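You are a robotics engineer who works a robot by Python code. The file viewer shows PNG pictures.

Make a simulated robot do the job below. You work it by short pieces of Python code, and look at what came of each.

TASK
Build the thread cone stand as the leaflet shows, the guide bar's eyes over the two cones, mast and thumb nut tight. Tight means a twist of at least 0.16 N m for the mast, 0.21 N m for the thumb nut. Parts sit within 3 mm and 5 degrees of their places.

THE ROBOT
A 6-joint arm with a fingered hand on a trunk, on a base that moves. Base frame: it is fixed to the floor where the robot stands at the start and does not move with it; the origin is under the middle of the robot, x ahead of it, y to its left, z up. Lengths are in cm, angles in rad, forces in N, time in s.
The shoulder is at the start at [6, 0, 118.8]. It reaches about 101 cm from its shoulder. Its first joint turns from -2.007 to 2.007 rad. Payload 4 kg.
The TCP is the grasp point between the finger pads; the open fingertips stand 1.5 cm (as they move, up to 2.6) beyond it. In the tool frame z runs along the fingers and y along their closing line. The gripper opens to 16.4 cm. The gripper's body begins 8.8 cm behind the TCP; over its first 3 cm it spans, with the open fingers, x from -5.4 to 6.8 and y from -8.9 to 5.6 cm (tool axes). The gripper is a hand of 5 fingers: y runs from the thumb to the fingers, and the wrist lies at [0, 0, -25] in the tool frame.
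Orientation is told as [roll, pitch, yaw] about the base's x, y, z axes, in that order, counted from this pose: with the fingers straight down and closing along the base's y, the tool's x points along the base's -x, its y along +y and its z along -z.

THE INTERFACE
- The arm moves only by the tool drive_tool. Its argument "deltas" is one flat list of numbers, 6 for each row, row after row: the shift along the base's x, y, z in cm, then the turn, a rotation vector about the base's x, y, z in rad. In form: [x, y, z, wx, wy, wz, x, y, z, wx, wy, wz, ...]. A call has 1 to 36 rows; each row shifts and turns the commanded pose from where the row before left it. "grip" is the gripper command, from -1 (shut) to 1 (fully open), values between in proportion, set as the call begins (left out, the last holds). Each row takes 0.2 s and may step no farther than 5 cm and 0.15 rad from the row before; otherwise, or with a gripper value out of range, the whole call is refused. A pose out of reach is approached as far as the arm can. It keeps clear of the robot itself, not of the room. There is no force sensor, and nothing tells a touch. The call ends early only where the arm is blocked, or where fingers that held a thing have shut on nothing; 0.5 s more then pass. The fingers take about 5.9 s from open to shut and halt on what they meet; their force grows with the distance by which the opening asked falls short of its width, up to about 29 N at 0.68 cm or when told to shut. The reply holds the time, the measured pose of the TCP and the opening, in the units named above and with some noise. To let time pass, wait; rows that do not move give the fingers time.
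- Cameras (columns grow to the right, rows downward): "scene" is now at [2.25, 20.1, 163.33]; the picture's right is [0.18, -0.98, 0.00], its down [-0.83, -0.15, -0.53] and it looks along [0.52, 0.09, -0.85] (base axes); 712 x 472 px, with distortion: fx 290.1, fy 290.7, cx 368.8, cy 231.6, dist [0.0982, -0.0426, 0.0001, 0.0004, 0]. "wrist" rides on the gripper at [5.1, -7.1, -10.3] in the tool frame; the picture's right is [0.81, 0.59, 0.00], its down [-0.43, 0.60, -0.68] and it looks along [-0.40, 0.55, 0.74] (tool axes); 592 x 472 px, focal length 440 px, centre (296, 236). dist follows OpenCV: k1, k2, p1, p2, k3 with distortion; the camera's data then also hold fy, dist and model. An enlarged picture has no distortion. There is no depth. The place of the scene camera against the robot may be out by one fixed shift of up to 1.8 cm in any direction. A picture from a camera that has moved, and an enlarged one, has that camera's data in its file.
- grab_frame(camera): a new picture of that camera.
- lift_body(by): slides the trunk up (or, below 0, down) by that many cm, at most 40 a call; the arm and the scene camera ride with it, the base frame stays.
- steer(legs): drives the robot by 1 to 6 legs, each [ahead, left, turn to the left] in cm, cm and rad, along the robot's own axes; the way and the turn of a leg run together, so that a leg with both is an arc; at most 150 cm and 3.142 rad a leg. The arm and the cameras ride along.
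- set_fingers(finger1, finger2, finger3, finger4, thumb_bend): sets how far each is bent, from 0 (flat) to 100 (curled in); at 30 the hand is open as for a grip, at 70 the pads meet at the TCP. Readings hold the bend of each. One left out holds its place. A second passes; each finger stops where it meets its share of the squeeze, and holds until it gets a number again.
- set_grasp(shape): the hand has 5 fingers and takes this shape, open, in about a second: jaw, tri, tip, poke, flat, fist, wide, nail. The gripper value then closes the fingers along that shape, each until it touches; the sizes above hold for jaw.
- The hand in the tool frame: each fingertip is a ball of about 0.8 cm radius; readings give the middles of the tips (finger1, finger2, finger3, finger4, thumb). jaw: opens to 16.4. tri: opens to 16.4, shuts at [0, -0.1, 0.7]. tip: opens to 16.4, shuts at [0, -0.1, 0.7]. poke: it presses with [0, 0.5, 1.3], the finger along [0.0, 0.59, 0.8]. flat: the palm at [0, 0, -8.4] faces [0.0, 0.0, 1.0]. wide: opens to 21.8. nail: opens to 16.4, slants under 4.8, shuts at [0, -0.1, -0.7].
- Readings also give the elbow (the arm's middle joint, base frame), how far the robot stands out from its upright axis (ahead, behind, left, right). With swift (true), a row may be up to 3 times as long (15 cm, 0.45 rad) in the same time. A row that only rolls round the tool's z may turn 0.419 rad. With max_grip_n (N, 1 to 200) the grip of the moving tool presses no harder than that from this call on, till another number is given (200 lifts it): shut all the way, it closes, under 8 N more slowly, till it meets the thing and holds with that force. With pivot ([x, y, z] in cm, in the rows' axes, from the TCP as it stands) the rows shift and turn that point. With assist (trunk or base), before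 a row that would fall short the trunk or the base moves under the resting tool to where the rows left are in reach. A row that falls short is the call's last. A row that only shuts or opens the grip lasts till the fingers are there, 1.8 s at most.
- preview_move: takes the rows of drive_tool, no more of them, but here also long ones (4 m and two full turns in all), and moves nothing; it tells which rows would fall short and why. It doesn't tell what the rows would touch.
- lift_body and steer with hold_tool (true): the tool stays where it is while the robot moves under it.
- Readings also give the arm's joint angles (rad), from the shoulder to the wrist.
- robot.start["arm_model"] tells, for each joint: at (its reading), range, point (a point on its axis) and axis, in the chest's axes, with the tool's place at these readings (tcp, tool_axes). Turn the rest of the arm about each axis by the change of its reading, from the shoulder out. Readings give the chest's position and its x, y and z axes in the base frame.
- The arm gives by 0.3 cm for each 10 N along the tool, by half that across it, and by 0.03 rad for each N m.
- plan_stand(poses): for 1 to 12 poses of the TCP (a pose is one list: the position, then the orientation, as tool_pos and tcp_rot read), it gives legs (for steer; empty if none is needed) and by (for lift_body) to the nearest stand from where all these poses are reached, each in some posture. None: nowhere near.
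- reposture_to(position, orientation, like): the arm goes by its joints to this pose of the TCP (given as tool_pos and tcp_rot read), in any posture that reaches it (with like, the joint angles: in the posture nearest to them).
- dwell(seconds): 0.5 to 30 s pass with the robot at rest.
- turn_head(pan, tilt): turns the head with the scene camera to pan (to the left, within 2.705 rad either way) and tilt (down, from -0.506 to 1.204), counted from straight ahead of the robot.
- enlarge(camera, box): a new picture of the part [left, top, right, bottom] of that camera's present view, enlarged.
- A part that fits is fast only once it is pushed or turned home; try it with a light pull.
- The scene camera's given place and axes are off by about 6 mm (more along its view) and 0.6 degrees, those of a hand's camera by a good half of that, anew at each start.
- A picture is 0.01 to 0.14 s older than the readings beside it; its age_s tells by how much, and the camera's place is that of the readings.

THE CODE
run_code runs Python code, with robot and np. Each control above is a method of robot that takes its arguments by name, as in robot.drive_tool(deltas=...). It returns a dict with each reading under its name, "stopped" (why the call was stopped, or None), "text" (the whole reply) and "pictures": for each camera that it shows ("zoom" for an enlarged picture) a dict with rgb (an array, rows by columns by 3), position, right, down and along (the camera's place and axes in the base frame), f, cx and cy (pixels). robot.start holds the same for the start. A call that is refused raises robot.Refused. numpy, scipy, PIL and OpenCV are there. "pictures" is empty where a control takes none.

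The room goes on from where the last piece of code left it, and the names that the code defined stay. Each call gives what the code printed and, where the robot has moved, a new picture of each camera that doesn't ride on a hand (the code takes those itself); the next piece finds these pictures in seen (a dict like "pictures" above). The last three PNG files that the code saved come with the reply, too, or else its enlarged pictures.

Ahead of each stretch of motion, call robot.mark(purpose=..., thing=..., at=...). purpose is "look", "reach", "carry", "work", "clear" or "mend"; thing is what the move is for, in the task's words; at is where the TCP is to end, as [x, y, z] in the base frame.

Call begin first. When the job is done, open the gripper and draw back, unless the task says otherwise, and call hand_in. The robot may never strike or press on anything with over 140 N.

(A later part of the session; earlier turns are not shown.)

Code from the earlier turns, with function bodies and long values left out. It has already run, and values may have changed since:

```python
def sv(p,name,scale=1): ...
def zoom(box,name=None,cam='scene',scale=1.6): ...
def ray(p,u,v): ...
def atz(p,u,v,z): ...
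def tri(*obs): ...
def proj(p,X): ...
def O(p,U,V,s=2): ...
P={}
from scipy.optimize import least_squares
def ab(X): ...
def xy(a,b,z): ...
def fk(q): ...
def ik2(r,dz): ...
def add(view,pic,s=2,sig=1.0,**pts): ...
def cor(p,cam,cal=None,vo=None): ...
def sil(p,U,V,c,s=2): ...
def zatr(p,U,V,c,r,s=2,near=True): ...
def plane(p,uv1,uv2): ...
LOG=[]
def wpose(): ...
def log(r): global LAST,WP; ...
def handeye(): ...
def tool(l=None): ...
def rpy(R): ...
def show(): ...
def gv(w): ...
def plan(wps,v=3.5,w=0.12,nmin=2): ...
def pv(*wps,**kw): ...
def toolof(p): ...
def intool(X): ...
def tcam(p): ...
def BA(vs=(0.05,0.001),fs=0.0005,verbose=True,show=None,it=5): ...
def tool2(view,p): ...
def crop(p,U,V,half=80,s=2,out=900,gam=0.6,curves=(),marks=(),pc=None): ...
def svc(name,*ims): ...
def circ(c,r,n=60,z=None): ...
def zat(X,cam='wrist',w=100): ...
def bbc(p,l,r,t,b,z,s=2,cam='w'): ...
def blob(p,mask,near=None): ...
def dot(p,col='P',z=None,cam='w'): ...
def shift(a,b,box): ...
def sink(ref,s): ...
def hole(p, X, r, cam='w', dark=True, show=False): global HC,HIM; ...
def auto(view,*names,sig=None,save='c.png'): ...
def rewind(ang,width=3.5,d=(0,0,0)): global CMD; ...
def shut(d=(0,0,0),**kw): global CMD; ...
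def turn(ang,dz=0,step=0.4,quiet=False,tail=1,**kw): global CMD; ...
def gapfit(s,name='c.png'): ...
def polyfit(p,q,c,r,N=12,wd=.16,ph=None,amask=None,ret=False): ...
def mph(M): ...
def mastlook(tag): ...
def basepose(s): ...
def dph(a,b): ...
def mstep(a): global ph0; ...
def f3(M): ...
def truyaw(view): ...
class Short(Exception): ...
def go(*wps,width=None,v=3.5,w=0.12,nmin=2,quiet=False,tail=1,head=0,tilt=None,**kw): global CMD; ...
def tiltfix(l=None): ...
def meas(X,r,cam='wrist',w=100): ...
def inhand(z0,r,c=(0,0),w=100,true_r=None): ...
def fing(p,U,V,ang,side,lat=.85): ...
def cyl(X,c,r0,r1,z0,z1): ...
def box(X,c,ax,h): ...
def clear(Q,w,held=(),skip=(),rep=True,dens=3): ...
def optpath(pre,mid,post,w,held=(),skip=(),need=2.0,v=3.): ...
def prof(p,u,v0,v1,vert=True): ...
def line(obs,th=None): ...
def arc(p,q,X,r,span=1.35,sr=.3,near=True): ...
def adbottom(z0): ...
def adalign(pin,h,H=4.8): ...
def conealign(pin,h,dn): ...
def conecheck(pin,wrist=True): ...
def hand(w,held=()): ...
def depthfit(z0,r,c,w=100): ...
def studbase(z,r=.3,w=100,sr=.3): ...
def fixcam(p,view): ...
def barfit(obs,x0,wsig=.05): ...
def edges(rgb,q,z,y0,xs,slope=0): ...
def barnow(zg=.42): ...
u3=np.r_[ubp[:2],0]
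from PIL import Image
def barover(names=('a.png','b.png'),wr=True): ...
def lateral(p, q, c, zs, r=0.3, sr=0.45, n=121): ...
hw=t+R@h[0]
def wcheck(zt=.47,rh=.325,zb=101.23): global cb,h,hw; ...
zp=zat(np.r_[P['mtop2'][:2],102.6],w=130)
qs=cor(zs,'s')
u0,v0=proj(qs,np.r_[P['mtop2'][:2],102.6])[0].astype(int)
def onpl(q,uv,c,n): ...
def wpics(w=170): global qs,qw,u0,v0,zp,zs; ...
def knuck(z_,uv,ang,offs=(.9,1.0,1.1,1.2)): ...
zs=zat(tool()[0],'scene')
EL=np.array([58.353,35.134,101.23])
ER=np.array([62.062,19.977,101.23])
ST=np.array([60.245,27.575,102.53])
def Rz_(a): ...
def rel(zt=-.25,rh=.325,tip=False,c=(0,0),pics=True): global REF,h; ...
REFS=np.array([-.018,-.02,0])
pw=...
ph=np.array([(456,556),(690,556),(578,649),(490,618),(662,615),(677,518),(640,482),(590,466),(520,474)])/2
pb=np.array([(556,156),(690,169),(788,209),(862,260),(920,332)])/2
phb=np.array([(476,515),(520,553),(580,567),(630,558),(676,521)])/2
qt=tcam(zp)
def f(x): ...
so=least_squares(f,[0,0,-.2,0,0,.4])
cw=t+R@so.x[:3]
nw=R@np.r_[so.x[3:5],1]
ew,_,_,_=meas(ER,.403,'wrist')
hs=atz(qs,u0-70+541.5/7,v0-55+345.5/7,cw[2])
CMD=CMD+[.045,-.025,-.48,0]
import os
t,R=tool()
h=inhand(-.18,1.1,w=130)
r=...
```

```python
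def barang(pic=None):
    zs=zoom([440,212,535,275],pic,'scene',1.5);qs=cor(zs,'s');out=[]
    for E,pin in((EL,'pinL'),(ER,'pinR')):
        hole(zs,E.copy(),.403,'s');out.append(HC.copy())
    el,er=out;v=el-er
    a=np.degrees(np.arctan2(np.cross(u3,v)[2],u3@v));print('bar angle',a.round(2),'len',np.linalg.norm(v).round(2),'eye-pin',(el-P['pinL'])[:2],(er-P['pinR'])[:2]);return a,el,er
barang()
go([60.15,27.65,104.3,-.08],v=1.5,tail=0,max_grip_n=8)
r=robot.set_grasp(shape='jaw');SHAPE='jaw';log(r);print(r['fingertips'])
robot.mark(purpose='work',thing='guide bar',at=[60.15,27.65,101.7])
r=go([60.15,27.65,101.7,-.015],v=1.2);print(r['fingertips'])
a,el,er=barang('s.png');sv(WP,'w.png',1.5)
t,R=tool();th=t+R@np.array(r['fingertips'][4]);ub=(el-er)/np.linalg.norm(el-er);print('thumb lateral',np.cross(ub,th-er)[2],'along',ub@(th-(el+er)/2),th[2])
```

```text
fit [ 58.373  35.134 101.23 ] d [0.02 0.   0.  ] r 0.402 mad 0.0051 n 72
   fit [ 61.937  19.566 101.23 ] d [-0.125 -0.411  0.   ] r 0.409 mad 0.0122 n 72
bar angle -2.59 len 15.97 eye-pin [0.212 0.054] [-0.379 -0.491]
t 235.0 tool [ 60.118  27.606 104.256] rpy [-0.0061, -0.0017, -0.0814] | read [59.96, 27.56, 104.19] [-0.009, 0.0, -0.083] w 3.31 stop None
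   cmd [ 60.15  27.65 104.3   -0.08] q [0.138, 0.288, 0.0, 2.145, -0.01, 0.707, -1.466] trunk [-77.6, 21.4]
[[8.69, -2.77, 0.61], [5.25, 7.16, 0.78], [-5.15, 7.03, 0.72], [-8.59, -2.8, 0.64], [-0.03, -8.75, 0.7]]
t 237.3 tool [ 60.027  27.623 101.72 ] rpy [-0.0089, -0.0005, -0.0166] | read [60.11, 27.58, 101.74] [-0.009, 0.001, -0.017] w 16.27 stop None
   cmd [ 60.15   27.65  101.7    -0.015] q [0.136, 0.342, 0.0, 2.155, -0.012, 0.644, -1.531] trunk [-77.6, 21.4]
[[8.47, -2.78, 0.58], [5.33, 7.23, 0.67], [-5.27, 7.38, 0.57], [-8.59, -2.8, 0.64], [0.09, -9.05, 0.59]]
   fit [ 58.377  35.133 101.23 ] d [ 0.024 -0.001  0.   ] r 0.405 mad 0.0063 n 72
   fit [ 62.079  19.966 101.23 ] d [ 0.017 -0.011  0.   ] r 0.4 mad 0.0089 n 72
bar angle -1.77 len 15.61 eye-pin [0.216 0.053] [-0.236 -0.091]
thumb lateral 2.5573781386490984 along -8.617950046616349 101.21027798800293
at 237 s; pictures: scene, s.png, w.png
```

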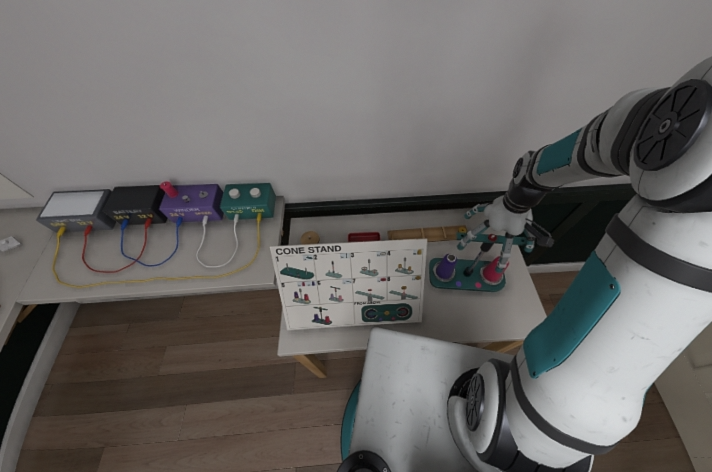

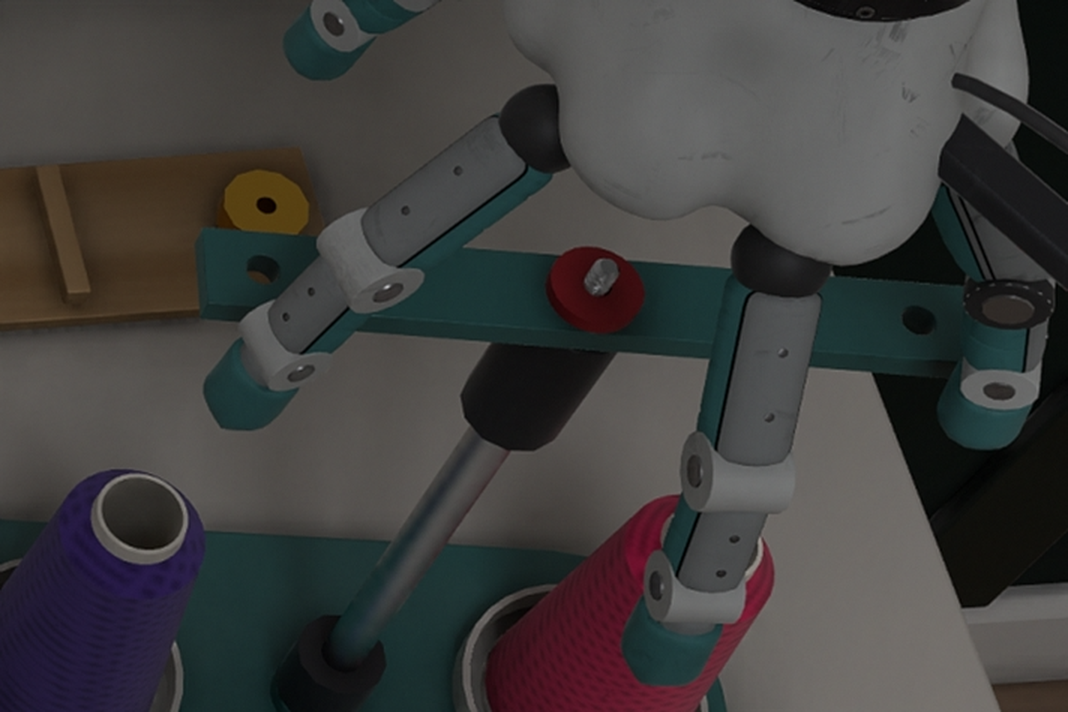

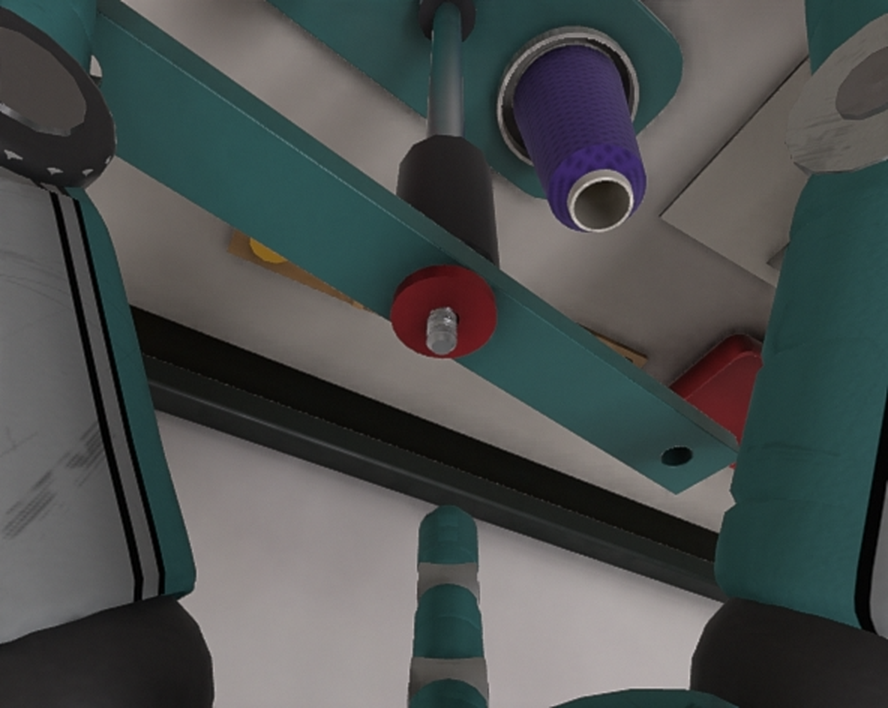

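```python
r=go(CMD+[0,0,-.15,.078],w=.025,v=1)
a,el,er=barang('s.png');sv(WP,'w.png',1.3)
t,R=tool();th=t+R@np.array([0,-9,.62]);ub=(el-er)/np.linalg.norm(el-er);print('thumb lateral',np.cross(ub,th-er)[2],'along',ub@(th-(el+er)/2),th[2])
```

```text
t 238.8 tool [ 60.154  27.521 101.546] rpy [-0.0048, 0.0001, 0.0588] | read [60.14, 27.58, 101.51] [-0.005, -0.003, 0.06] w 16.27 stop None
   cmd [ 60.15   27.65  101.55    0.063] q [0.14, 0.347, 0.0, 2.152, -0.007, 0.641, -1.614] trunk [-77.6, 21.4]
   fit [ 58.1    35.057 101.23 ] d [-0.253 -0.077  0.   ] r 0.403 mad 0.0055 n 72
   fit [ 62.349  20.048 101.23 ] d [0.287 0.071 0.   ] r 0.401 mad 0.0057 n 72
bar angle 0.32 len 15.6 eye-pin [-0.061 -0.023] [ 0.034 -0.008]
thumb lateral 2.015125938127412 along -8.802899048656506 100.9686074024164
at 239 s; pictures: scene, s.png, w.png
```

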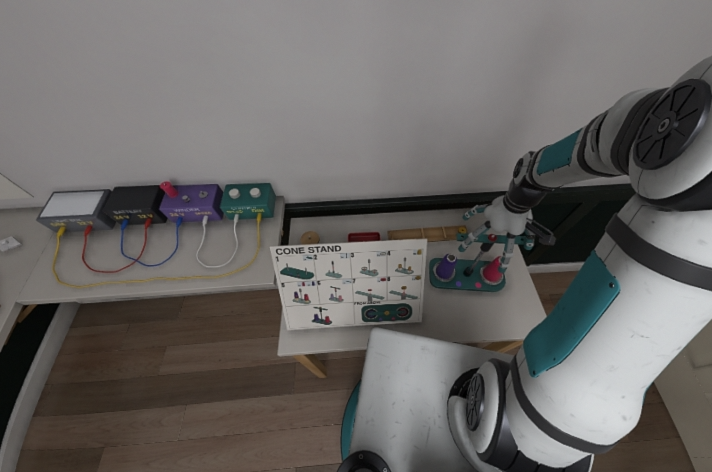

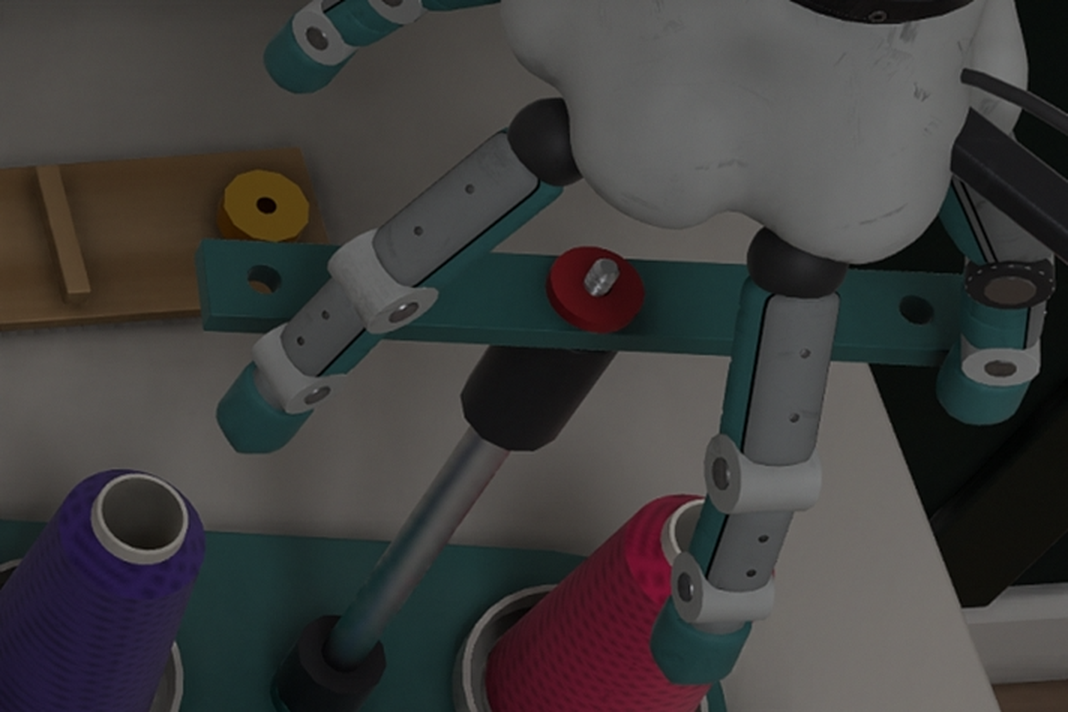

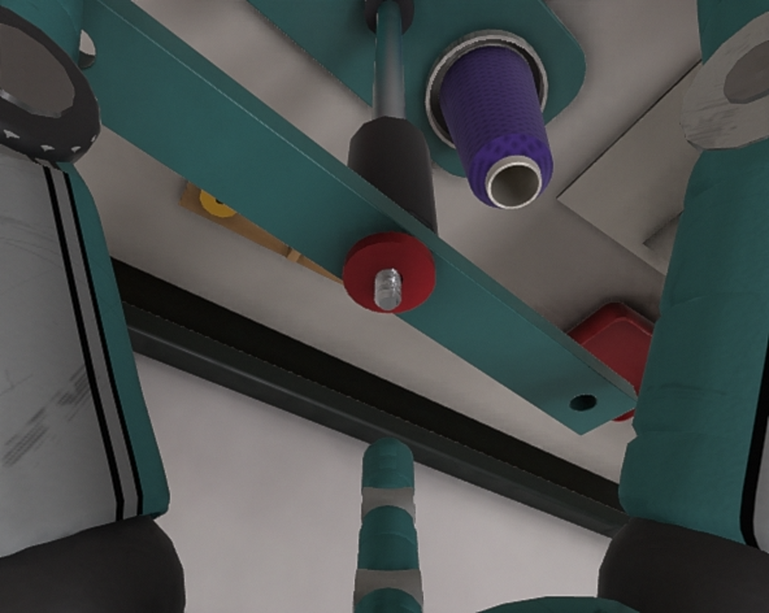

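```python
EL=el.copy();ER=er.copy()
N=np.array(P['nut'],float)
robot.mark(purpose='reach',thing='thumb nut',at=[*N[:2],78.33])
go(CMD+[-.05,0,.3,-.03],CMD+[0,0,3.2,-.035],v=2,w=.05,tail=0)
wps=[[*xy(69,1.7,106.3),.15],[*xy(78,.4,105),.55],[*xy(82.8,-.4,96),1.0],[*N[:2],86,1.25],[*N[:2],80.8,1.27]]
rows,Q=plan(wps,2.2);o=clear(Q,16.4);o=clear(Q,4.3);print(Q[:6].round(2))
r=go(*wps,v=2.2,width=4.2,max_grip_n=10);print(r['fingertips'])
X,z,uv,im=meas(N,.33,'wrist');z=zat(X,w=150);pf=polyfit(z,cor(z,'w'),X,1.38);print(intool(X),X-tool()[0]);sv(z,'a.png',1.4);sv(WP,'w.png',1.3)
barang('s.png')
```

```text
t 240.3 tool [ 60.238  27.438 104.786] rpy [-0.0055, -0.0009, 0.0266] | read [60.15, 27.59, 104.74] [-0.008, 0.0, 0.028] w 16.27 stop None
   cmd [ 60.15   27.65  104.75    0.028] q [0.141, 0.279, 0.0, 2.142, -0.009, 0.719, -1.583] trunk [-77.6, 21.4]
clear: {'rod': (3.02, 5.0), 'rail': (2.99, 20.0), 'barp': (2.21, 0.0), 'tstud': (3.29, 5.0), 'basep': (3.1, 20.0), 'tray': (2.69, 20.0)} rows 20
clear: {'rod': (1.76, 1.3), 'head': (2.94, 0.0), 'barp': (1.99, 0.0), 'tstud': (1.99, 1.7), 'tray': (2.69, 20.0)} rows 20
[[ 60.15  27.65 104.75   0.03]
 [ 60.58  27.77 105.09   0.05]
 [ 61.65  28.07 105.88   0.09]
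 [ 63.65  28.62 106.29   0.18]
 [ 65.74  29.18 106.15   0.27]
 [ 67.81  29.72 105.89   0.35]]
t 244.6 tool [76.815 31.734 80.742] rpy [-0.003, -0.0025, 1.2687] | read [76.79, 31.72, 80.91] [-0.003, -0.001, 1.27] w 4.32 stop None
   cmd [76.874 31.919 80.8    1.27 ] q [0.075, 1.112, 0.0, 1.421, 0.003, 0.604, -2.768] trunk [-77.6, 21.4]
[[2.8, -0.92, 0.5], [1.78, 2.31, 0.59], [-1.73, 2.3, 0.58], [-2.75, -0.86, 0.51], [0.0, -2.83, 0.59]]
   fit [76.982 31.876 77.993] d [ 0.108 -0.043  0.   ] r 0.326 mad 0.0012 n 72
   poly c [76.983 31.877] r 1.379 phase deg 21.7 mad 0.0019
[-0.179 -0.109  2.749] [ 0.167  0.142 -2.748]
   fit [ 58.092  35.069 101.23 ] d [-0.008  0.011  0.   ] r 0.4 mad 0.0051 n 72
   fit [ 62.307  19.683 101.23 ] d [-0.042 -0.366  0.   ] r 0.405 mad 0.013 n 72
bar angle -0.16 len 15.95 eye-pin [-0.069 -0.012] [-0.008 -0.374]
at 245 s; pictures: scene, a.png, w.png, s.png
```

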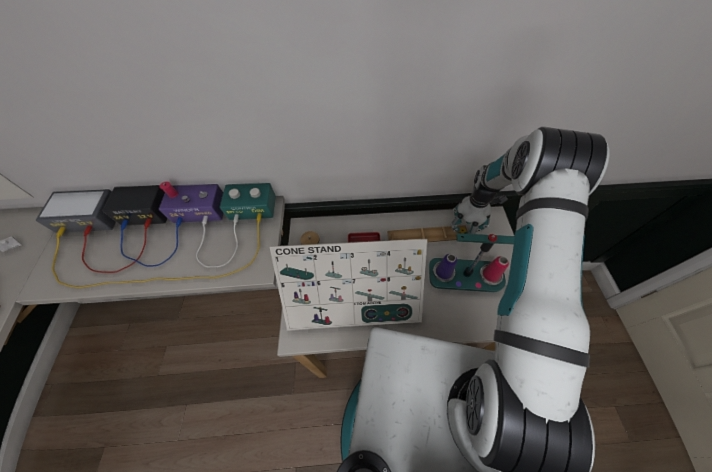

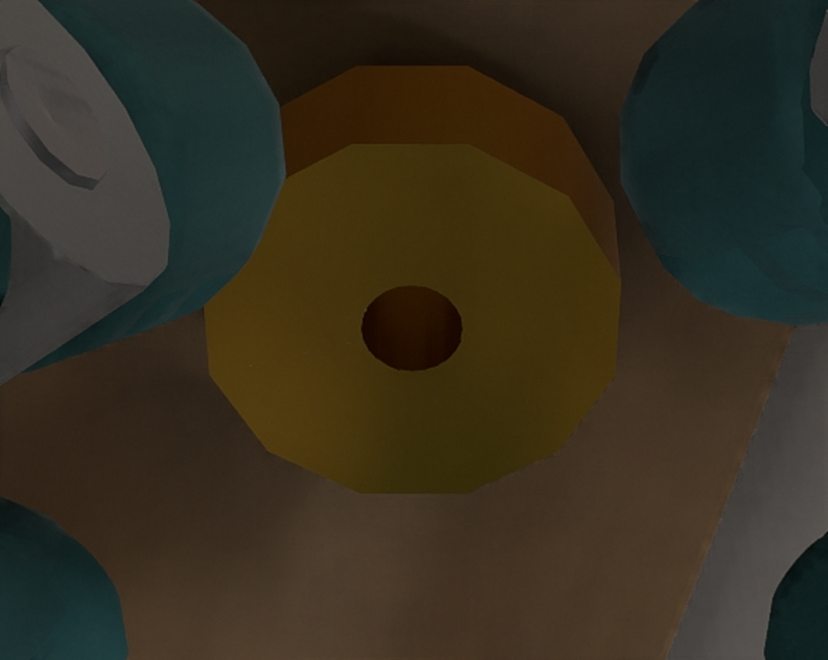

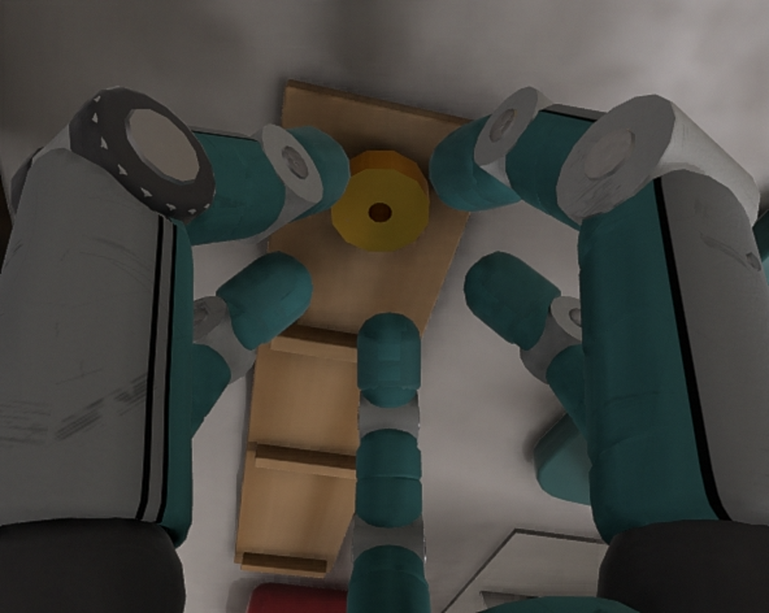

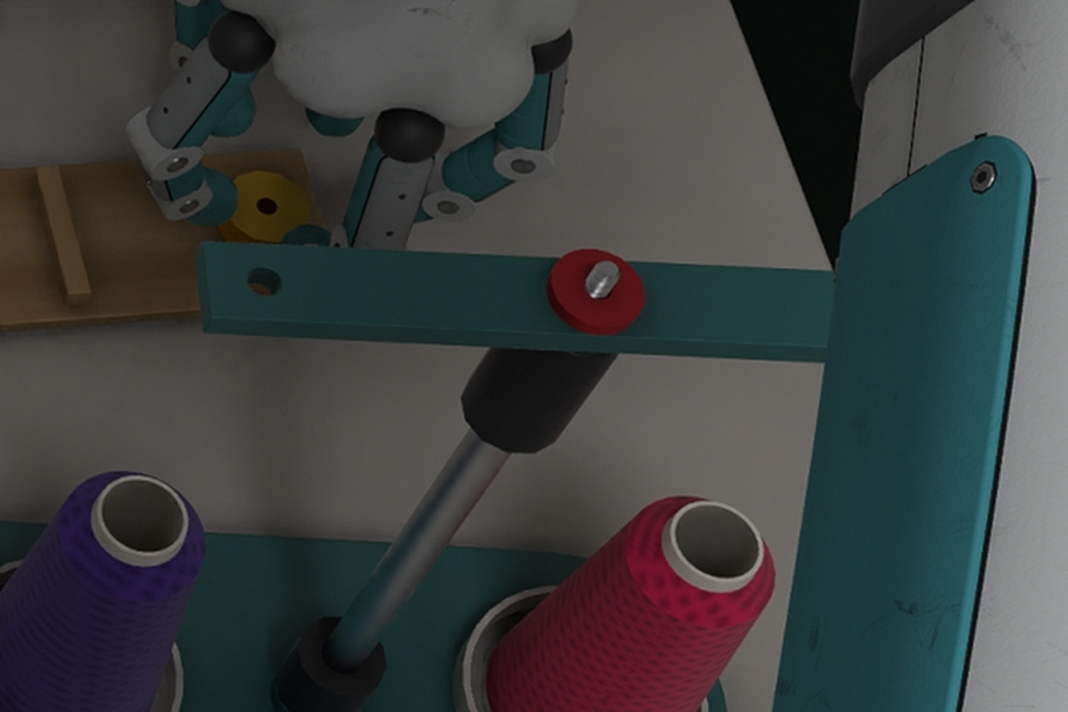

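```python
q=cor(z,'w');Pt=atz(q,412/1.4,144/1.4,X[2]);o_,d_=ray(q,412/1.4,66/1.4);s_=np.linalg.norm(Pt[:2]-o_[:2])/np.linalg.norm(d_[:2]);print('nut height',X[2]-(o_+s_*d_)[2])
r=go(CMD+[.14,.16,-1.0,0],[CMD[0]+.14,CMD[1]+.16,78.3,1.27],v=.9)
X,z,uv,im=meas(N,.33,'wrist');z=zat(X,w=150);pf=polyfit(z,cor(z,'w'),X,1.38);print(intool(X),X-tool()[0]);sv(WP,'w.png',1.3)
```

```text
nut height 0.9916843334662389
t 246.0 tool [77.027 31.975 78.27 ] rpy [-0.0017, -0.0023, 1.2707] | read [77.01, 32.03, 78.37] [-0.003, -0.001, 1.27] w 4.32 stop None
   cmd [77.014 32.079 78.3    1.27 ] q [0.07, 1.176, 0.0, 1.372, 0.003, 0.588, -2.763] trunk [-77.6, 21.4]
   fit [76.925 31.805 77.993] d [ 0.051 -0.114  0.   ] r 0.328 mad 0.0012 n 72
   poly c [76.925 31.807] r 1.389 phase deg 21.7 mad 0.0015
[0.193 0.048 0.276] [-0.102 -0.17  -0.276]
at 246 s; pictures: scene, w.png
```

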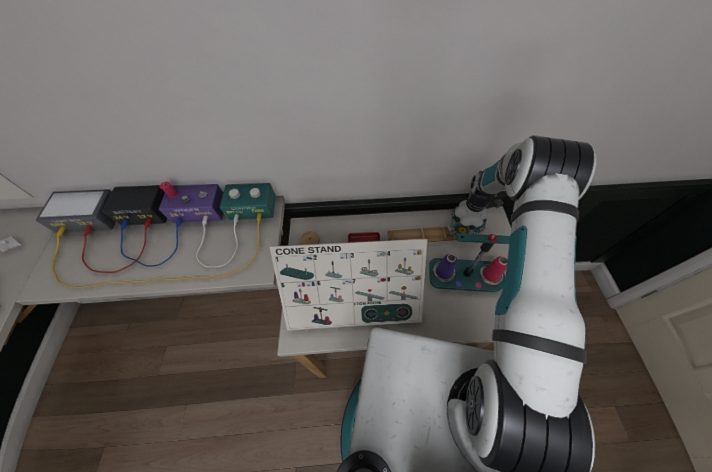

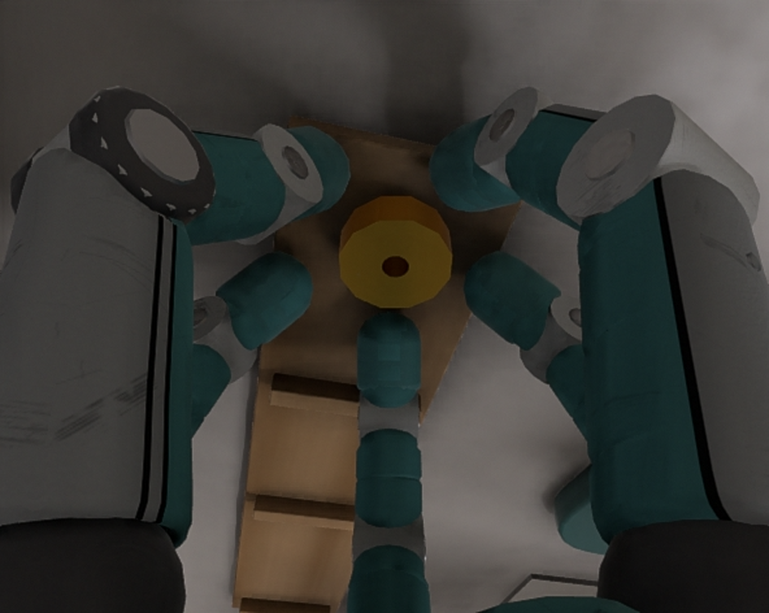

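```python
z=zoom([350,268,430,322],'a.png','scene',1.8)
z=zat(X,w=150);Image.fromarray(np.clip(z['rgb'].astype(float)*2.5,0,255).astype(np.uint8)).resize((1184,944),Image.BICUBIC).save('b.png')
```

```text
at 246 s; pictures: a.png, b.png
```

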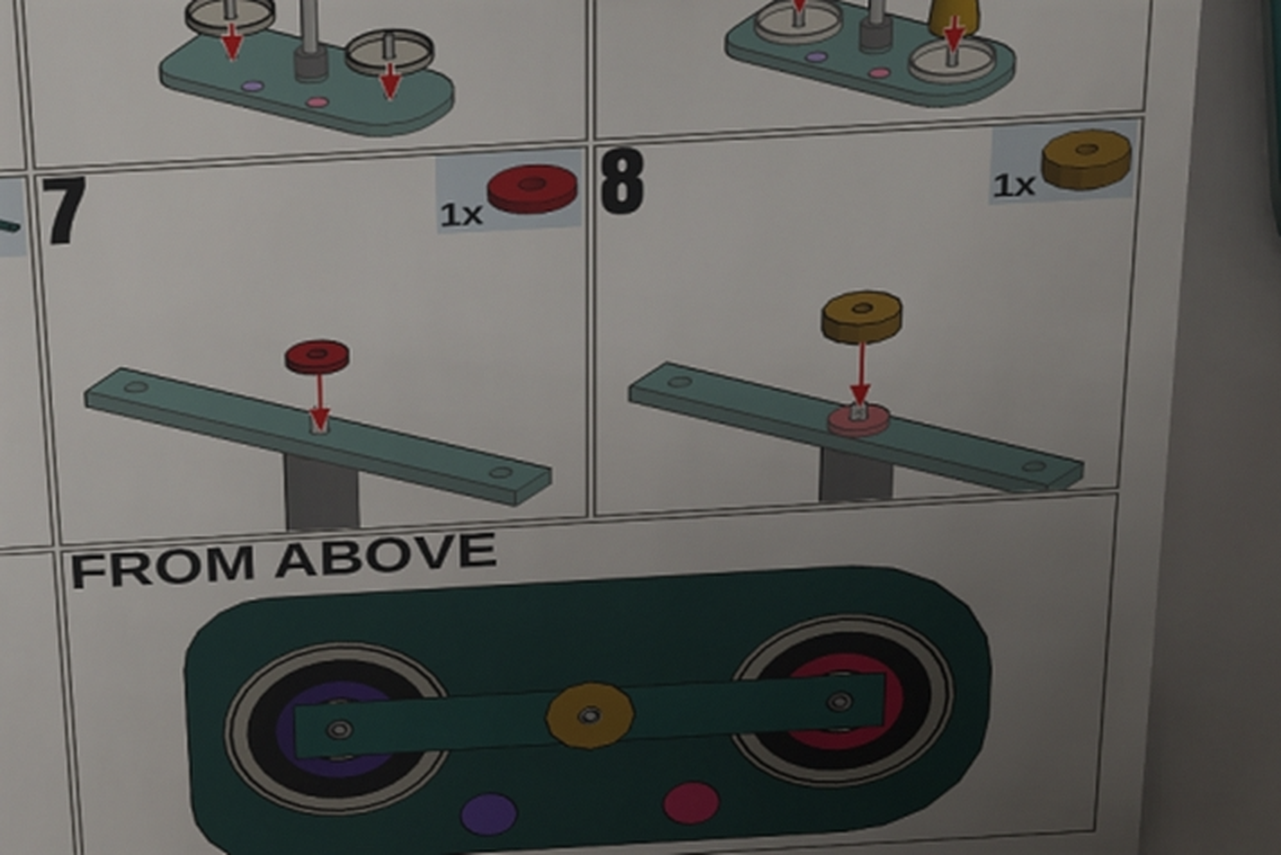

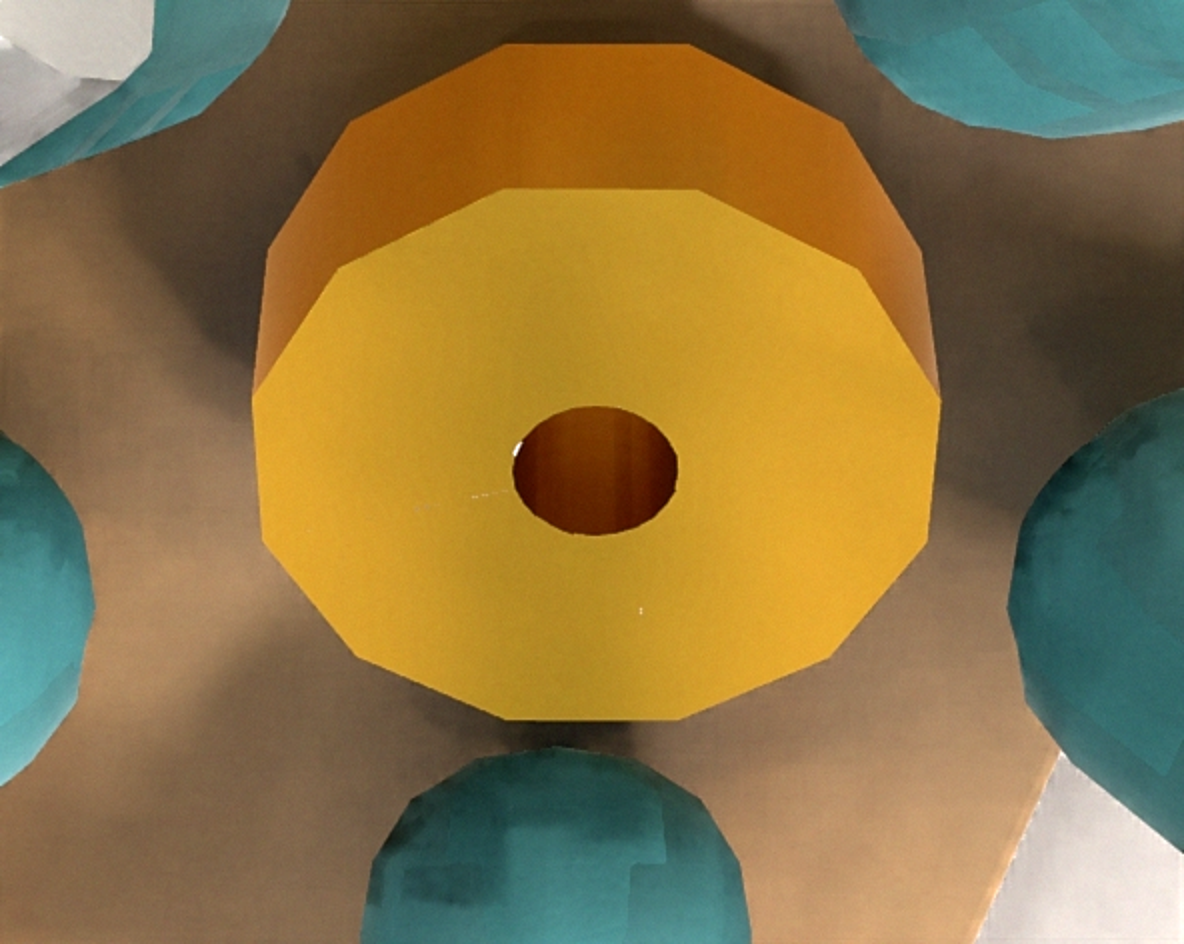

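```python
r=shut(d=(-.07,-.12,0),max_grip_n=8)
def nutpose(z0=.27):
    global h
    h=inhand(z0,.327);t,R=tool();z=zat(t+R@np.array([0,0,z0+.3]),w=150);x=polyfit(z,tcam(z),h[0],1.38);return x,z
x,z=nutpose();sv(z,'a.png',1.4);sv(WP,'w.png',1.3)
```

```text
t 247.5 tool [76.92  31.973 78.357] rpy [-0.0034, -0.0021, 1.2699] | read [76.88, 32.02, 78.31] [-0.003, -0.001, 1.27] w 2.31 stop None
   cmd [76.944 31.959 78.3    1.27 ] q [0.072, 1.175, 0.0, 1.375, 0.003, 0.586, -2.765] trunk [-77.6, 21.4]
   tips [[1.88, -0.61, 0.6], [1.09, 1.48, 0.55], [-1.04, 1.52, 0.58], [-1.85, -0.66, 0.63], [-0.02, -1.82, 0.63]] [ 0.012 -0.018  0.598]
   fit [76.975 31.9   78.087] d [ 0.055 -0.073  0.   ] r 0.328 mad 0.0012 n 72
   in hand [ 0.053 -0.074  0.27 ]
   poly c [ 0.052 -0.073] r 1.391 phase deg 21.4 mad 0.0038
at 247 s; pictures: scene, a.png, w.png
```

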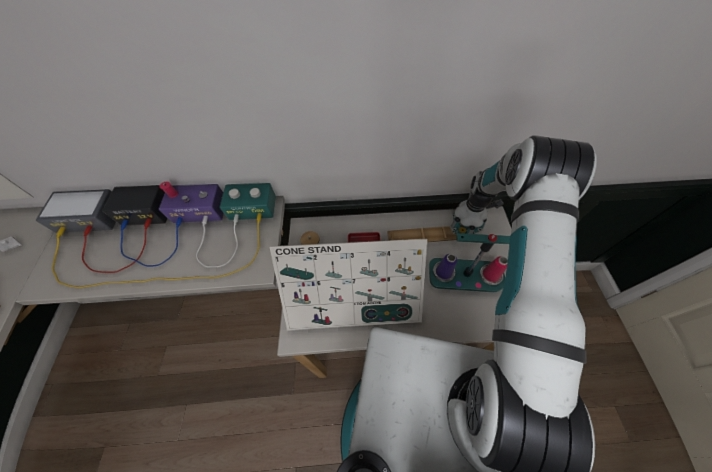

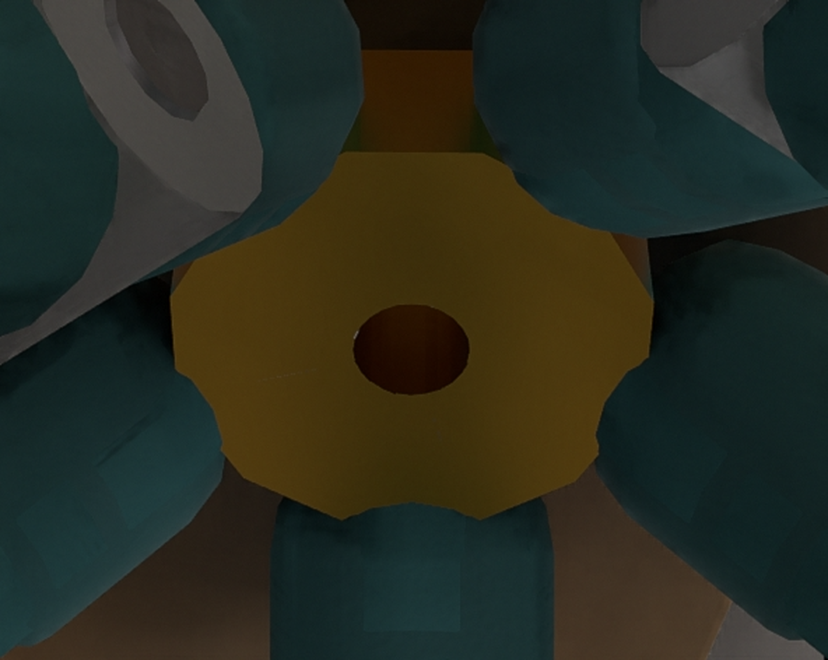

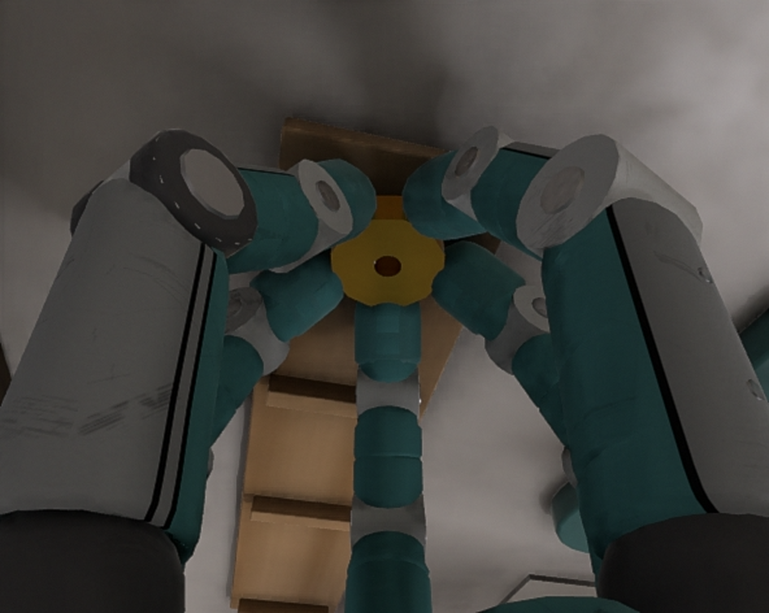

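```python
T=np.array([60.16,27.65])
wps=[[*CMD[:2],82,1.27],[*xy(81,-.2,95),1.29],[*xy(76,.6,105),1.31],[*xy(69.5,1.5,108.3),1.33],[*T,107.6,1.33],[*T,105.6,1.33]]
rows,Q=plan(wps,3);o=clear(Q,2.4)
robot.mark(purpose='carry',thing='thumb nut',at=[*T,103.4])
r=go(*wps,v=3,tail=2);print(r['fingertips'])
x,z=nutpose(.35);sv(WP,'w.png',1.3)
def nutrel(z0=.35):
    global hs,hw
    t,R=tool();hw=t+R@h[0]
    zs=zoom([440,206,535,269],'s.png','scene',1.5);qs=cor(zs,'s')
    hole(zs,EL.copy(),.403,'s');el=HC.copy();hole(zs,hw.copy(),.33,'s');hs=HC.copy()
    ds=(ST+REFS+(el-EL)-hs)[:2];gs=hs-qs['position'];gs=gs[:2]/-gs[2]
    e=(LOG[-1]['r']['tool_pos'][2]-t[2])/2
    print('scene stud-hole',ds,'with mean z',ds+gs*e,'per cm z',gs,'top z',(hw[2]+e).round(3));return ds,gs
nutrel();zp=zat(ST,w=100);Image.fromarray(np.clip(zp['rgb'].astype(float)*2,0,255).astype(np.uint8)).resize((1184,944),Image.BICUBIC).save('a.png')
```

```text
clear: {'rod': (1.81, 16.0), 'barp': (2.84, 16.0), 'tstud': (2.0, 16.0), 'tray': (0.19, 0.0)} rows 16
t 251.2 tool [ 60.091  27.839 105.847] rpy [-0.0036, -0.0044, 1.3321] | read [60.14, 27.68, 105.78] [-0.006, -0.002, 1.332] w 2.36 stop None
   cmd [ 60.16  27.65 105.6    1.33] q [0.14, 0.255, 0.0, 2.145, 0.003, 0.737, -2.894] trunk [-77.6, 21.4]
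[[1.88, -0.61, 0.6], [1.09, 1.48, 0.55], [-1.04, 1.52, 0.58], [-1.77, -0.6, 0.64], [-0.02, -1.82, 0.63]]
   fit [ 60.122  27.82  105.497] d [ 0.029 -0.02   0.   ] r 0.332 mad 0.0011 n 72
   in hand [ 0.012 -0.033  0.35 ]
   poly c [ 0.01  -0.033] r 1.407 phase deg 21.9 mad 0.0032
   fit [ 58.096  35.054 101.23 ] d [-0.004 -0.003  0.   ] r 0.403 mad 0.0048 n 72
   fit [ 60.21   27.645 105.497] d [ 0.088 -0.175  0.   ] r 0.329 mad 0.0021 n 72
scene stud-hole [ 0.013 -0.093] with mean z [-0.013 -0.084] per cm z [ 0.763 -0.278] top z 105.464
at 251 s; pictures: scene, w.png, s.png, a.png
```

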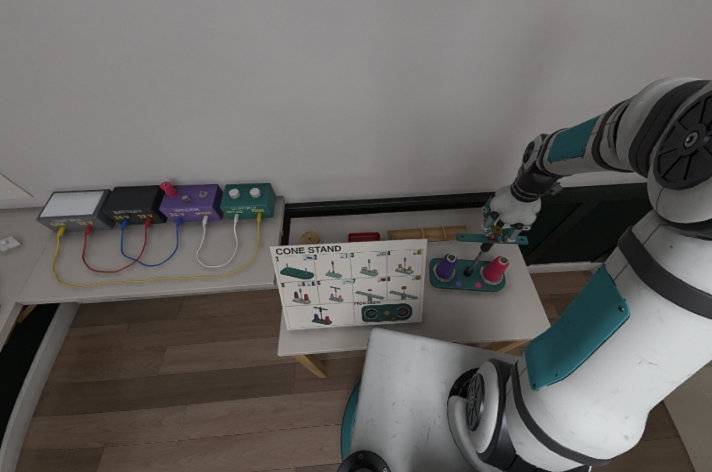

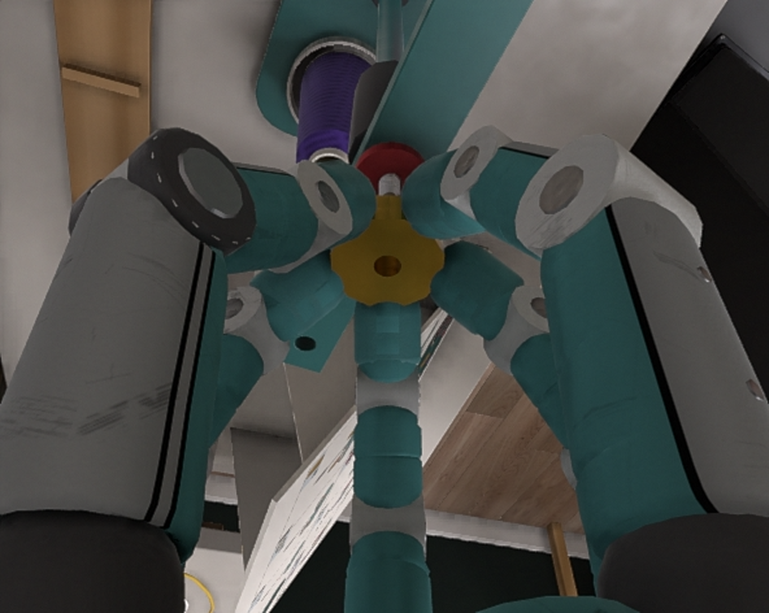

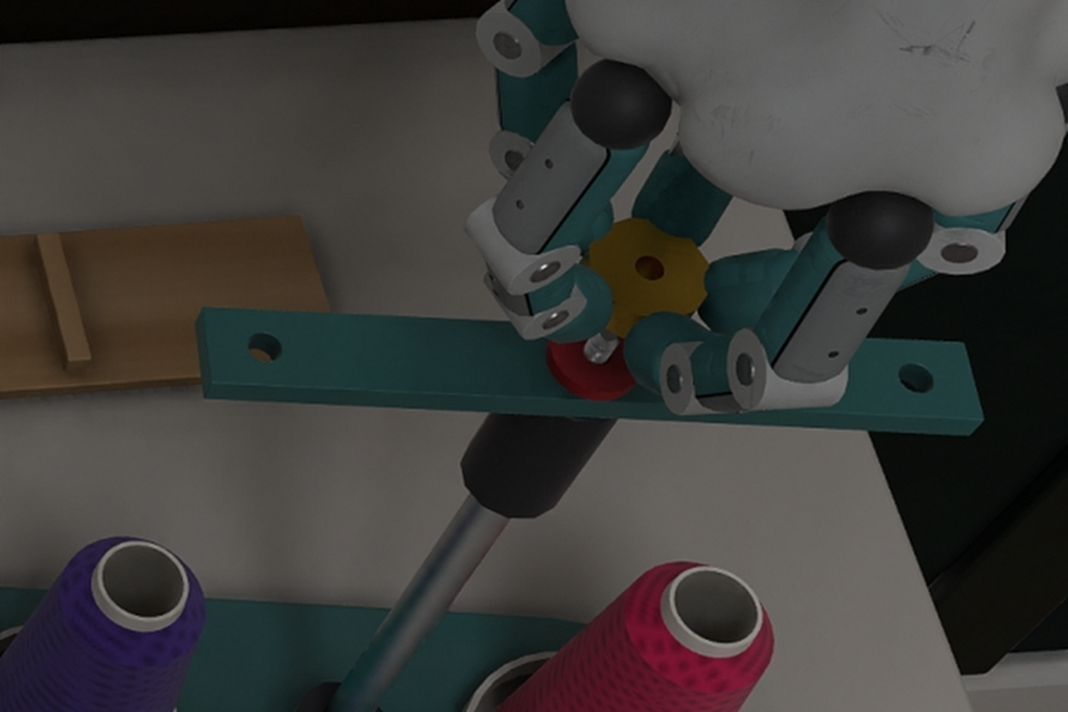

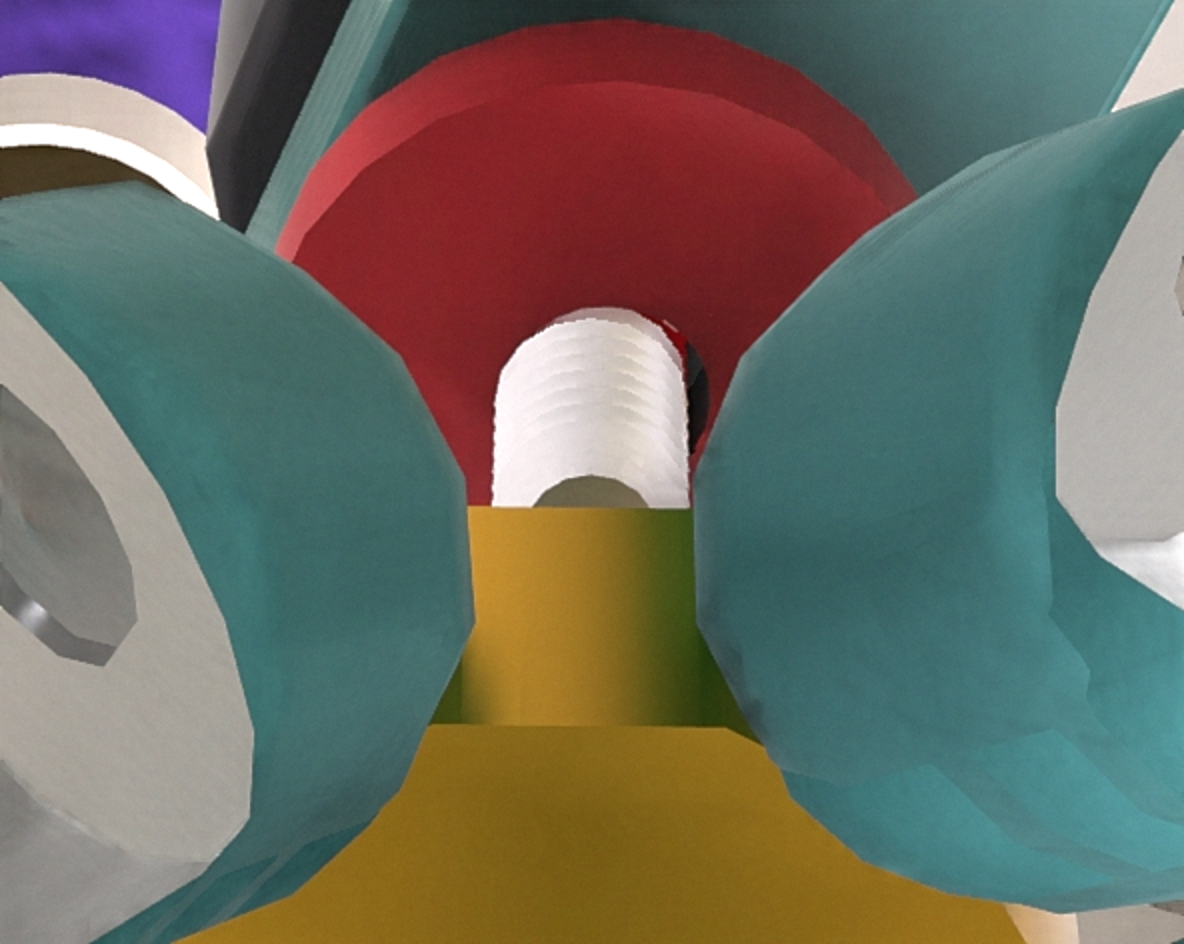

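```python
qw=cor(zp,'w');Pn=atz(qw,591.5/2,475/2,102.53);v_=(Pn-qw['position'])[:2];v_/=np.linalg.norm(v_);tw=Pn+np.r_[.195*v_,0]
ew,_,_,_=meas(EL,.403,'wrist');REFW=tw-ew;print('wrist stud-hole',(tw-hw)[:2],'tip-eye',REFW,'scene tip-eye',ST+REFS-EL)
go(CMD+[-.01,-.075,-.6,0],CMD+[-.01,-.075,-1.5,0],v=.5,tail=1)
def nutrel2():
    x,z=nutpose(.35);ds,gs=nutrel();ew,_,_,i1=meas(EL,.403,'wrist');ge=ew-cor(WP,'w')['position'];ge=ge[:2]/-ge[2];dw=(ew+REFW-hw)[:2]
    M=np.array([[1,0,-ge[0]],[0,1,-ge[1]],[1,0,-gs[0]],[0,1,-gs[1]]]);x,res,_,_=np.linalg.lstsq(M,np.r_[dw,ds],rcond=None)
    print('wrist',dw,'=> stud-hole',x[:2],'dz',x[2].round(3),'res',np.sqrt(res).round(3),'top z',(hw[2]+x[2]).round(3));sv(WP,'w.png',1.3);return x
x=nutrel2()
```

```text
fit [ 57.857  35.392 101.23 ] d [-0.243  0.335  0.   ] r 0.413 mad 0.0056 n 72
wrist stud-hole [ 0.006 -0.077] tip-eye [ 2.271 -7.649  1.3  ] scene tip-eye [ 2.127 -7.502  1.3  ]
t 252.7 tool [ 59.971  27.46  104.236] rpy [-0.0041, -0.0029, 1.3308] | read [60.11, 27.5, 104.15] [-0.006, -0.002, 1.332] w 2.36 stop None
   cmd [ 60.15   27.575 104.1     1.33 ] q [0.145, 0.286, 0.0, 2.152, 0.003, 0.696, -2.899] trunk [-77.6, 21.4]
   fit [ 59.993  27.436 103.886] d [ 0.02  -0.025  0.   ] r 0.332 mad 0.001 n 72
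   in hand [ 0.019 -0.025  0.35 ]
   poly c [ 0.016 -0.026] r 1.407 phase deg 21.2 mad 0.0029
   fit [ 58.108  35.052 101.23 ] d [ 0.008 -0.006  0.   ] r 0.405 mad 0.0058 n 72
   fit [ 60.185  27.443 103.886] d [0.193 0.008 0.   ] r 0.326 mad 0.0023 n 72
scene stud-hole [0.05  0.106] with mean z [0.018 0.118] per cm z [ 0.744 -0.275] top z 103.843
   fit [ 57.834  35.142 101.23 ] d [-0.266  0.084  0.   ] r 0.411 mad 0.0043 n 72
wrist [0.113 0.057] => stud-hole [0.085 0.098] dz 0.043 res [0.007] top z 103.928
at 253 s; pictures: scene, s.png, w.png
```

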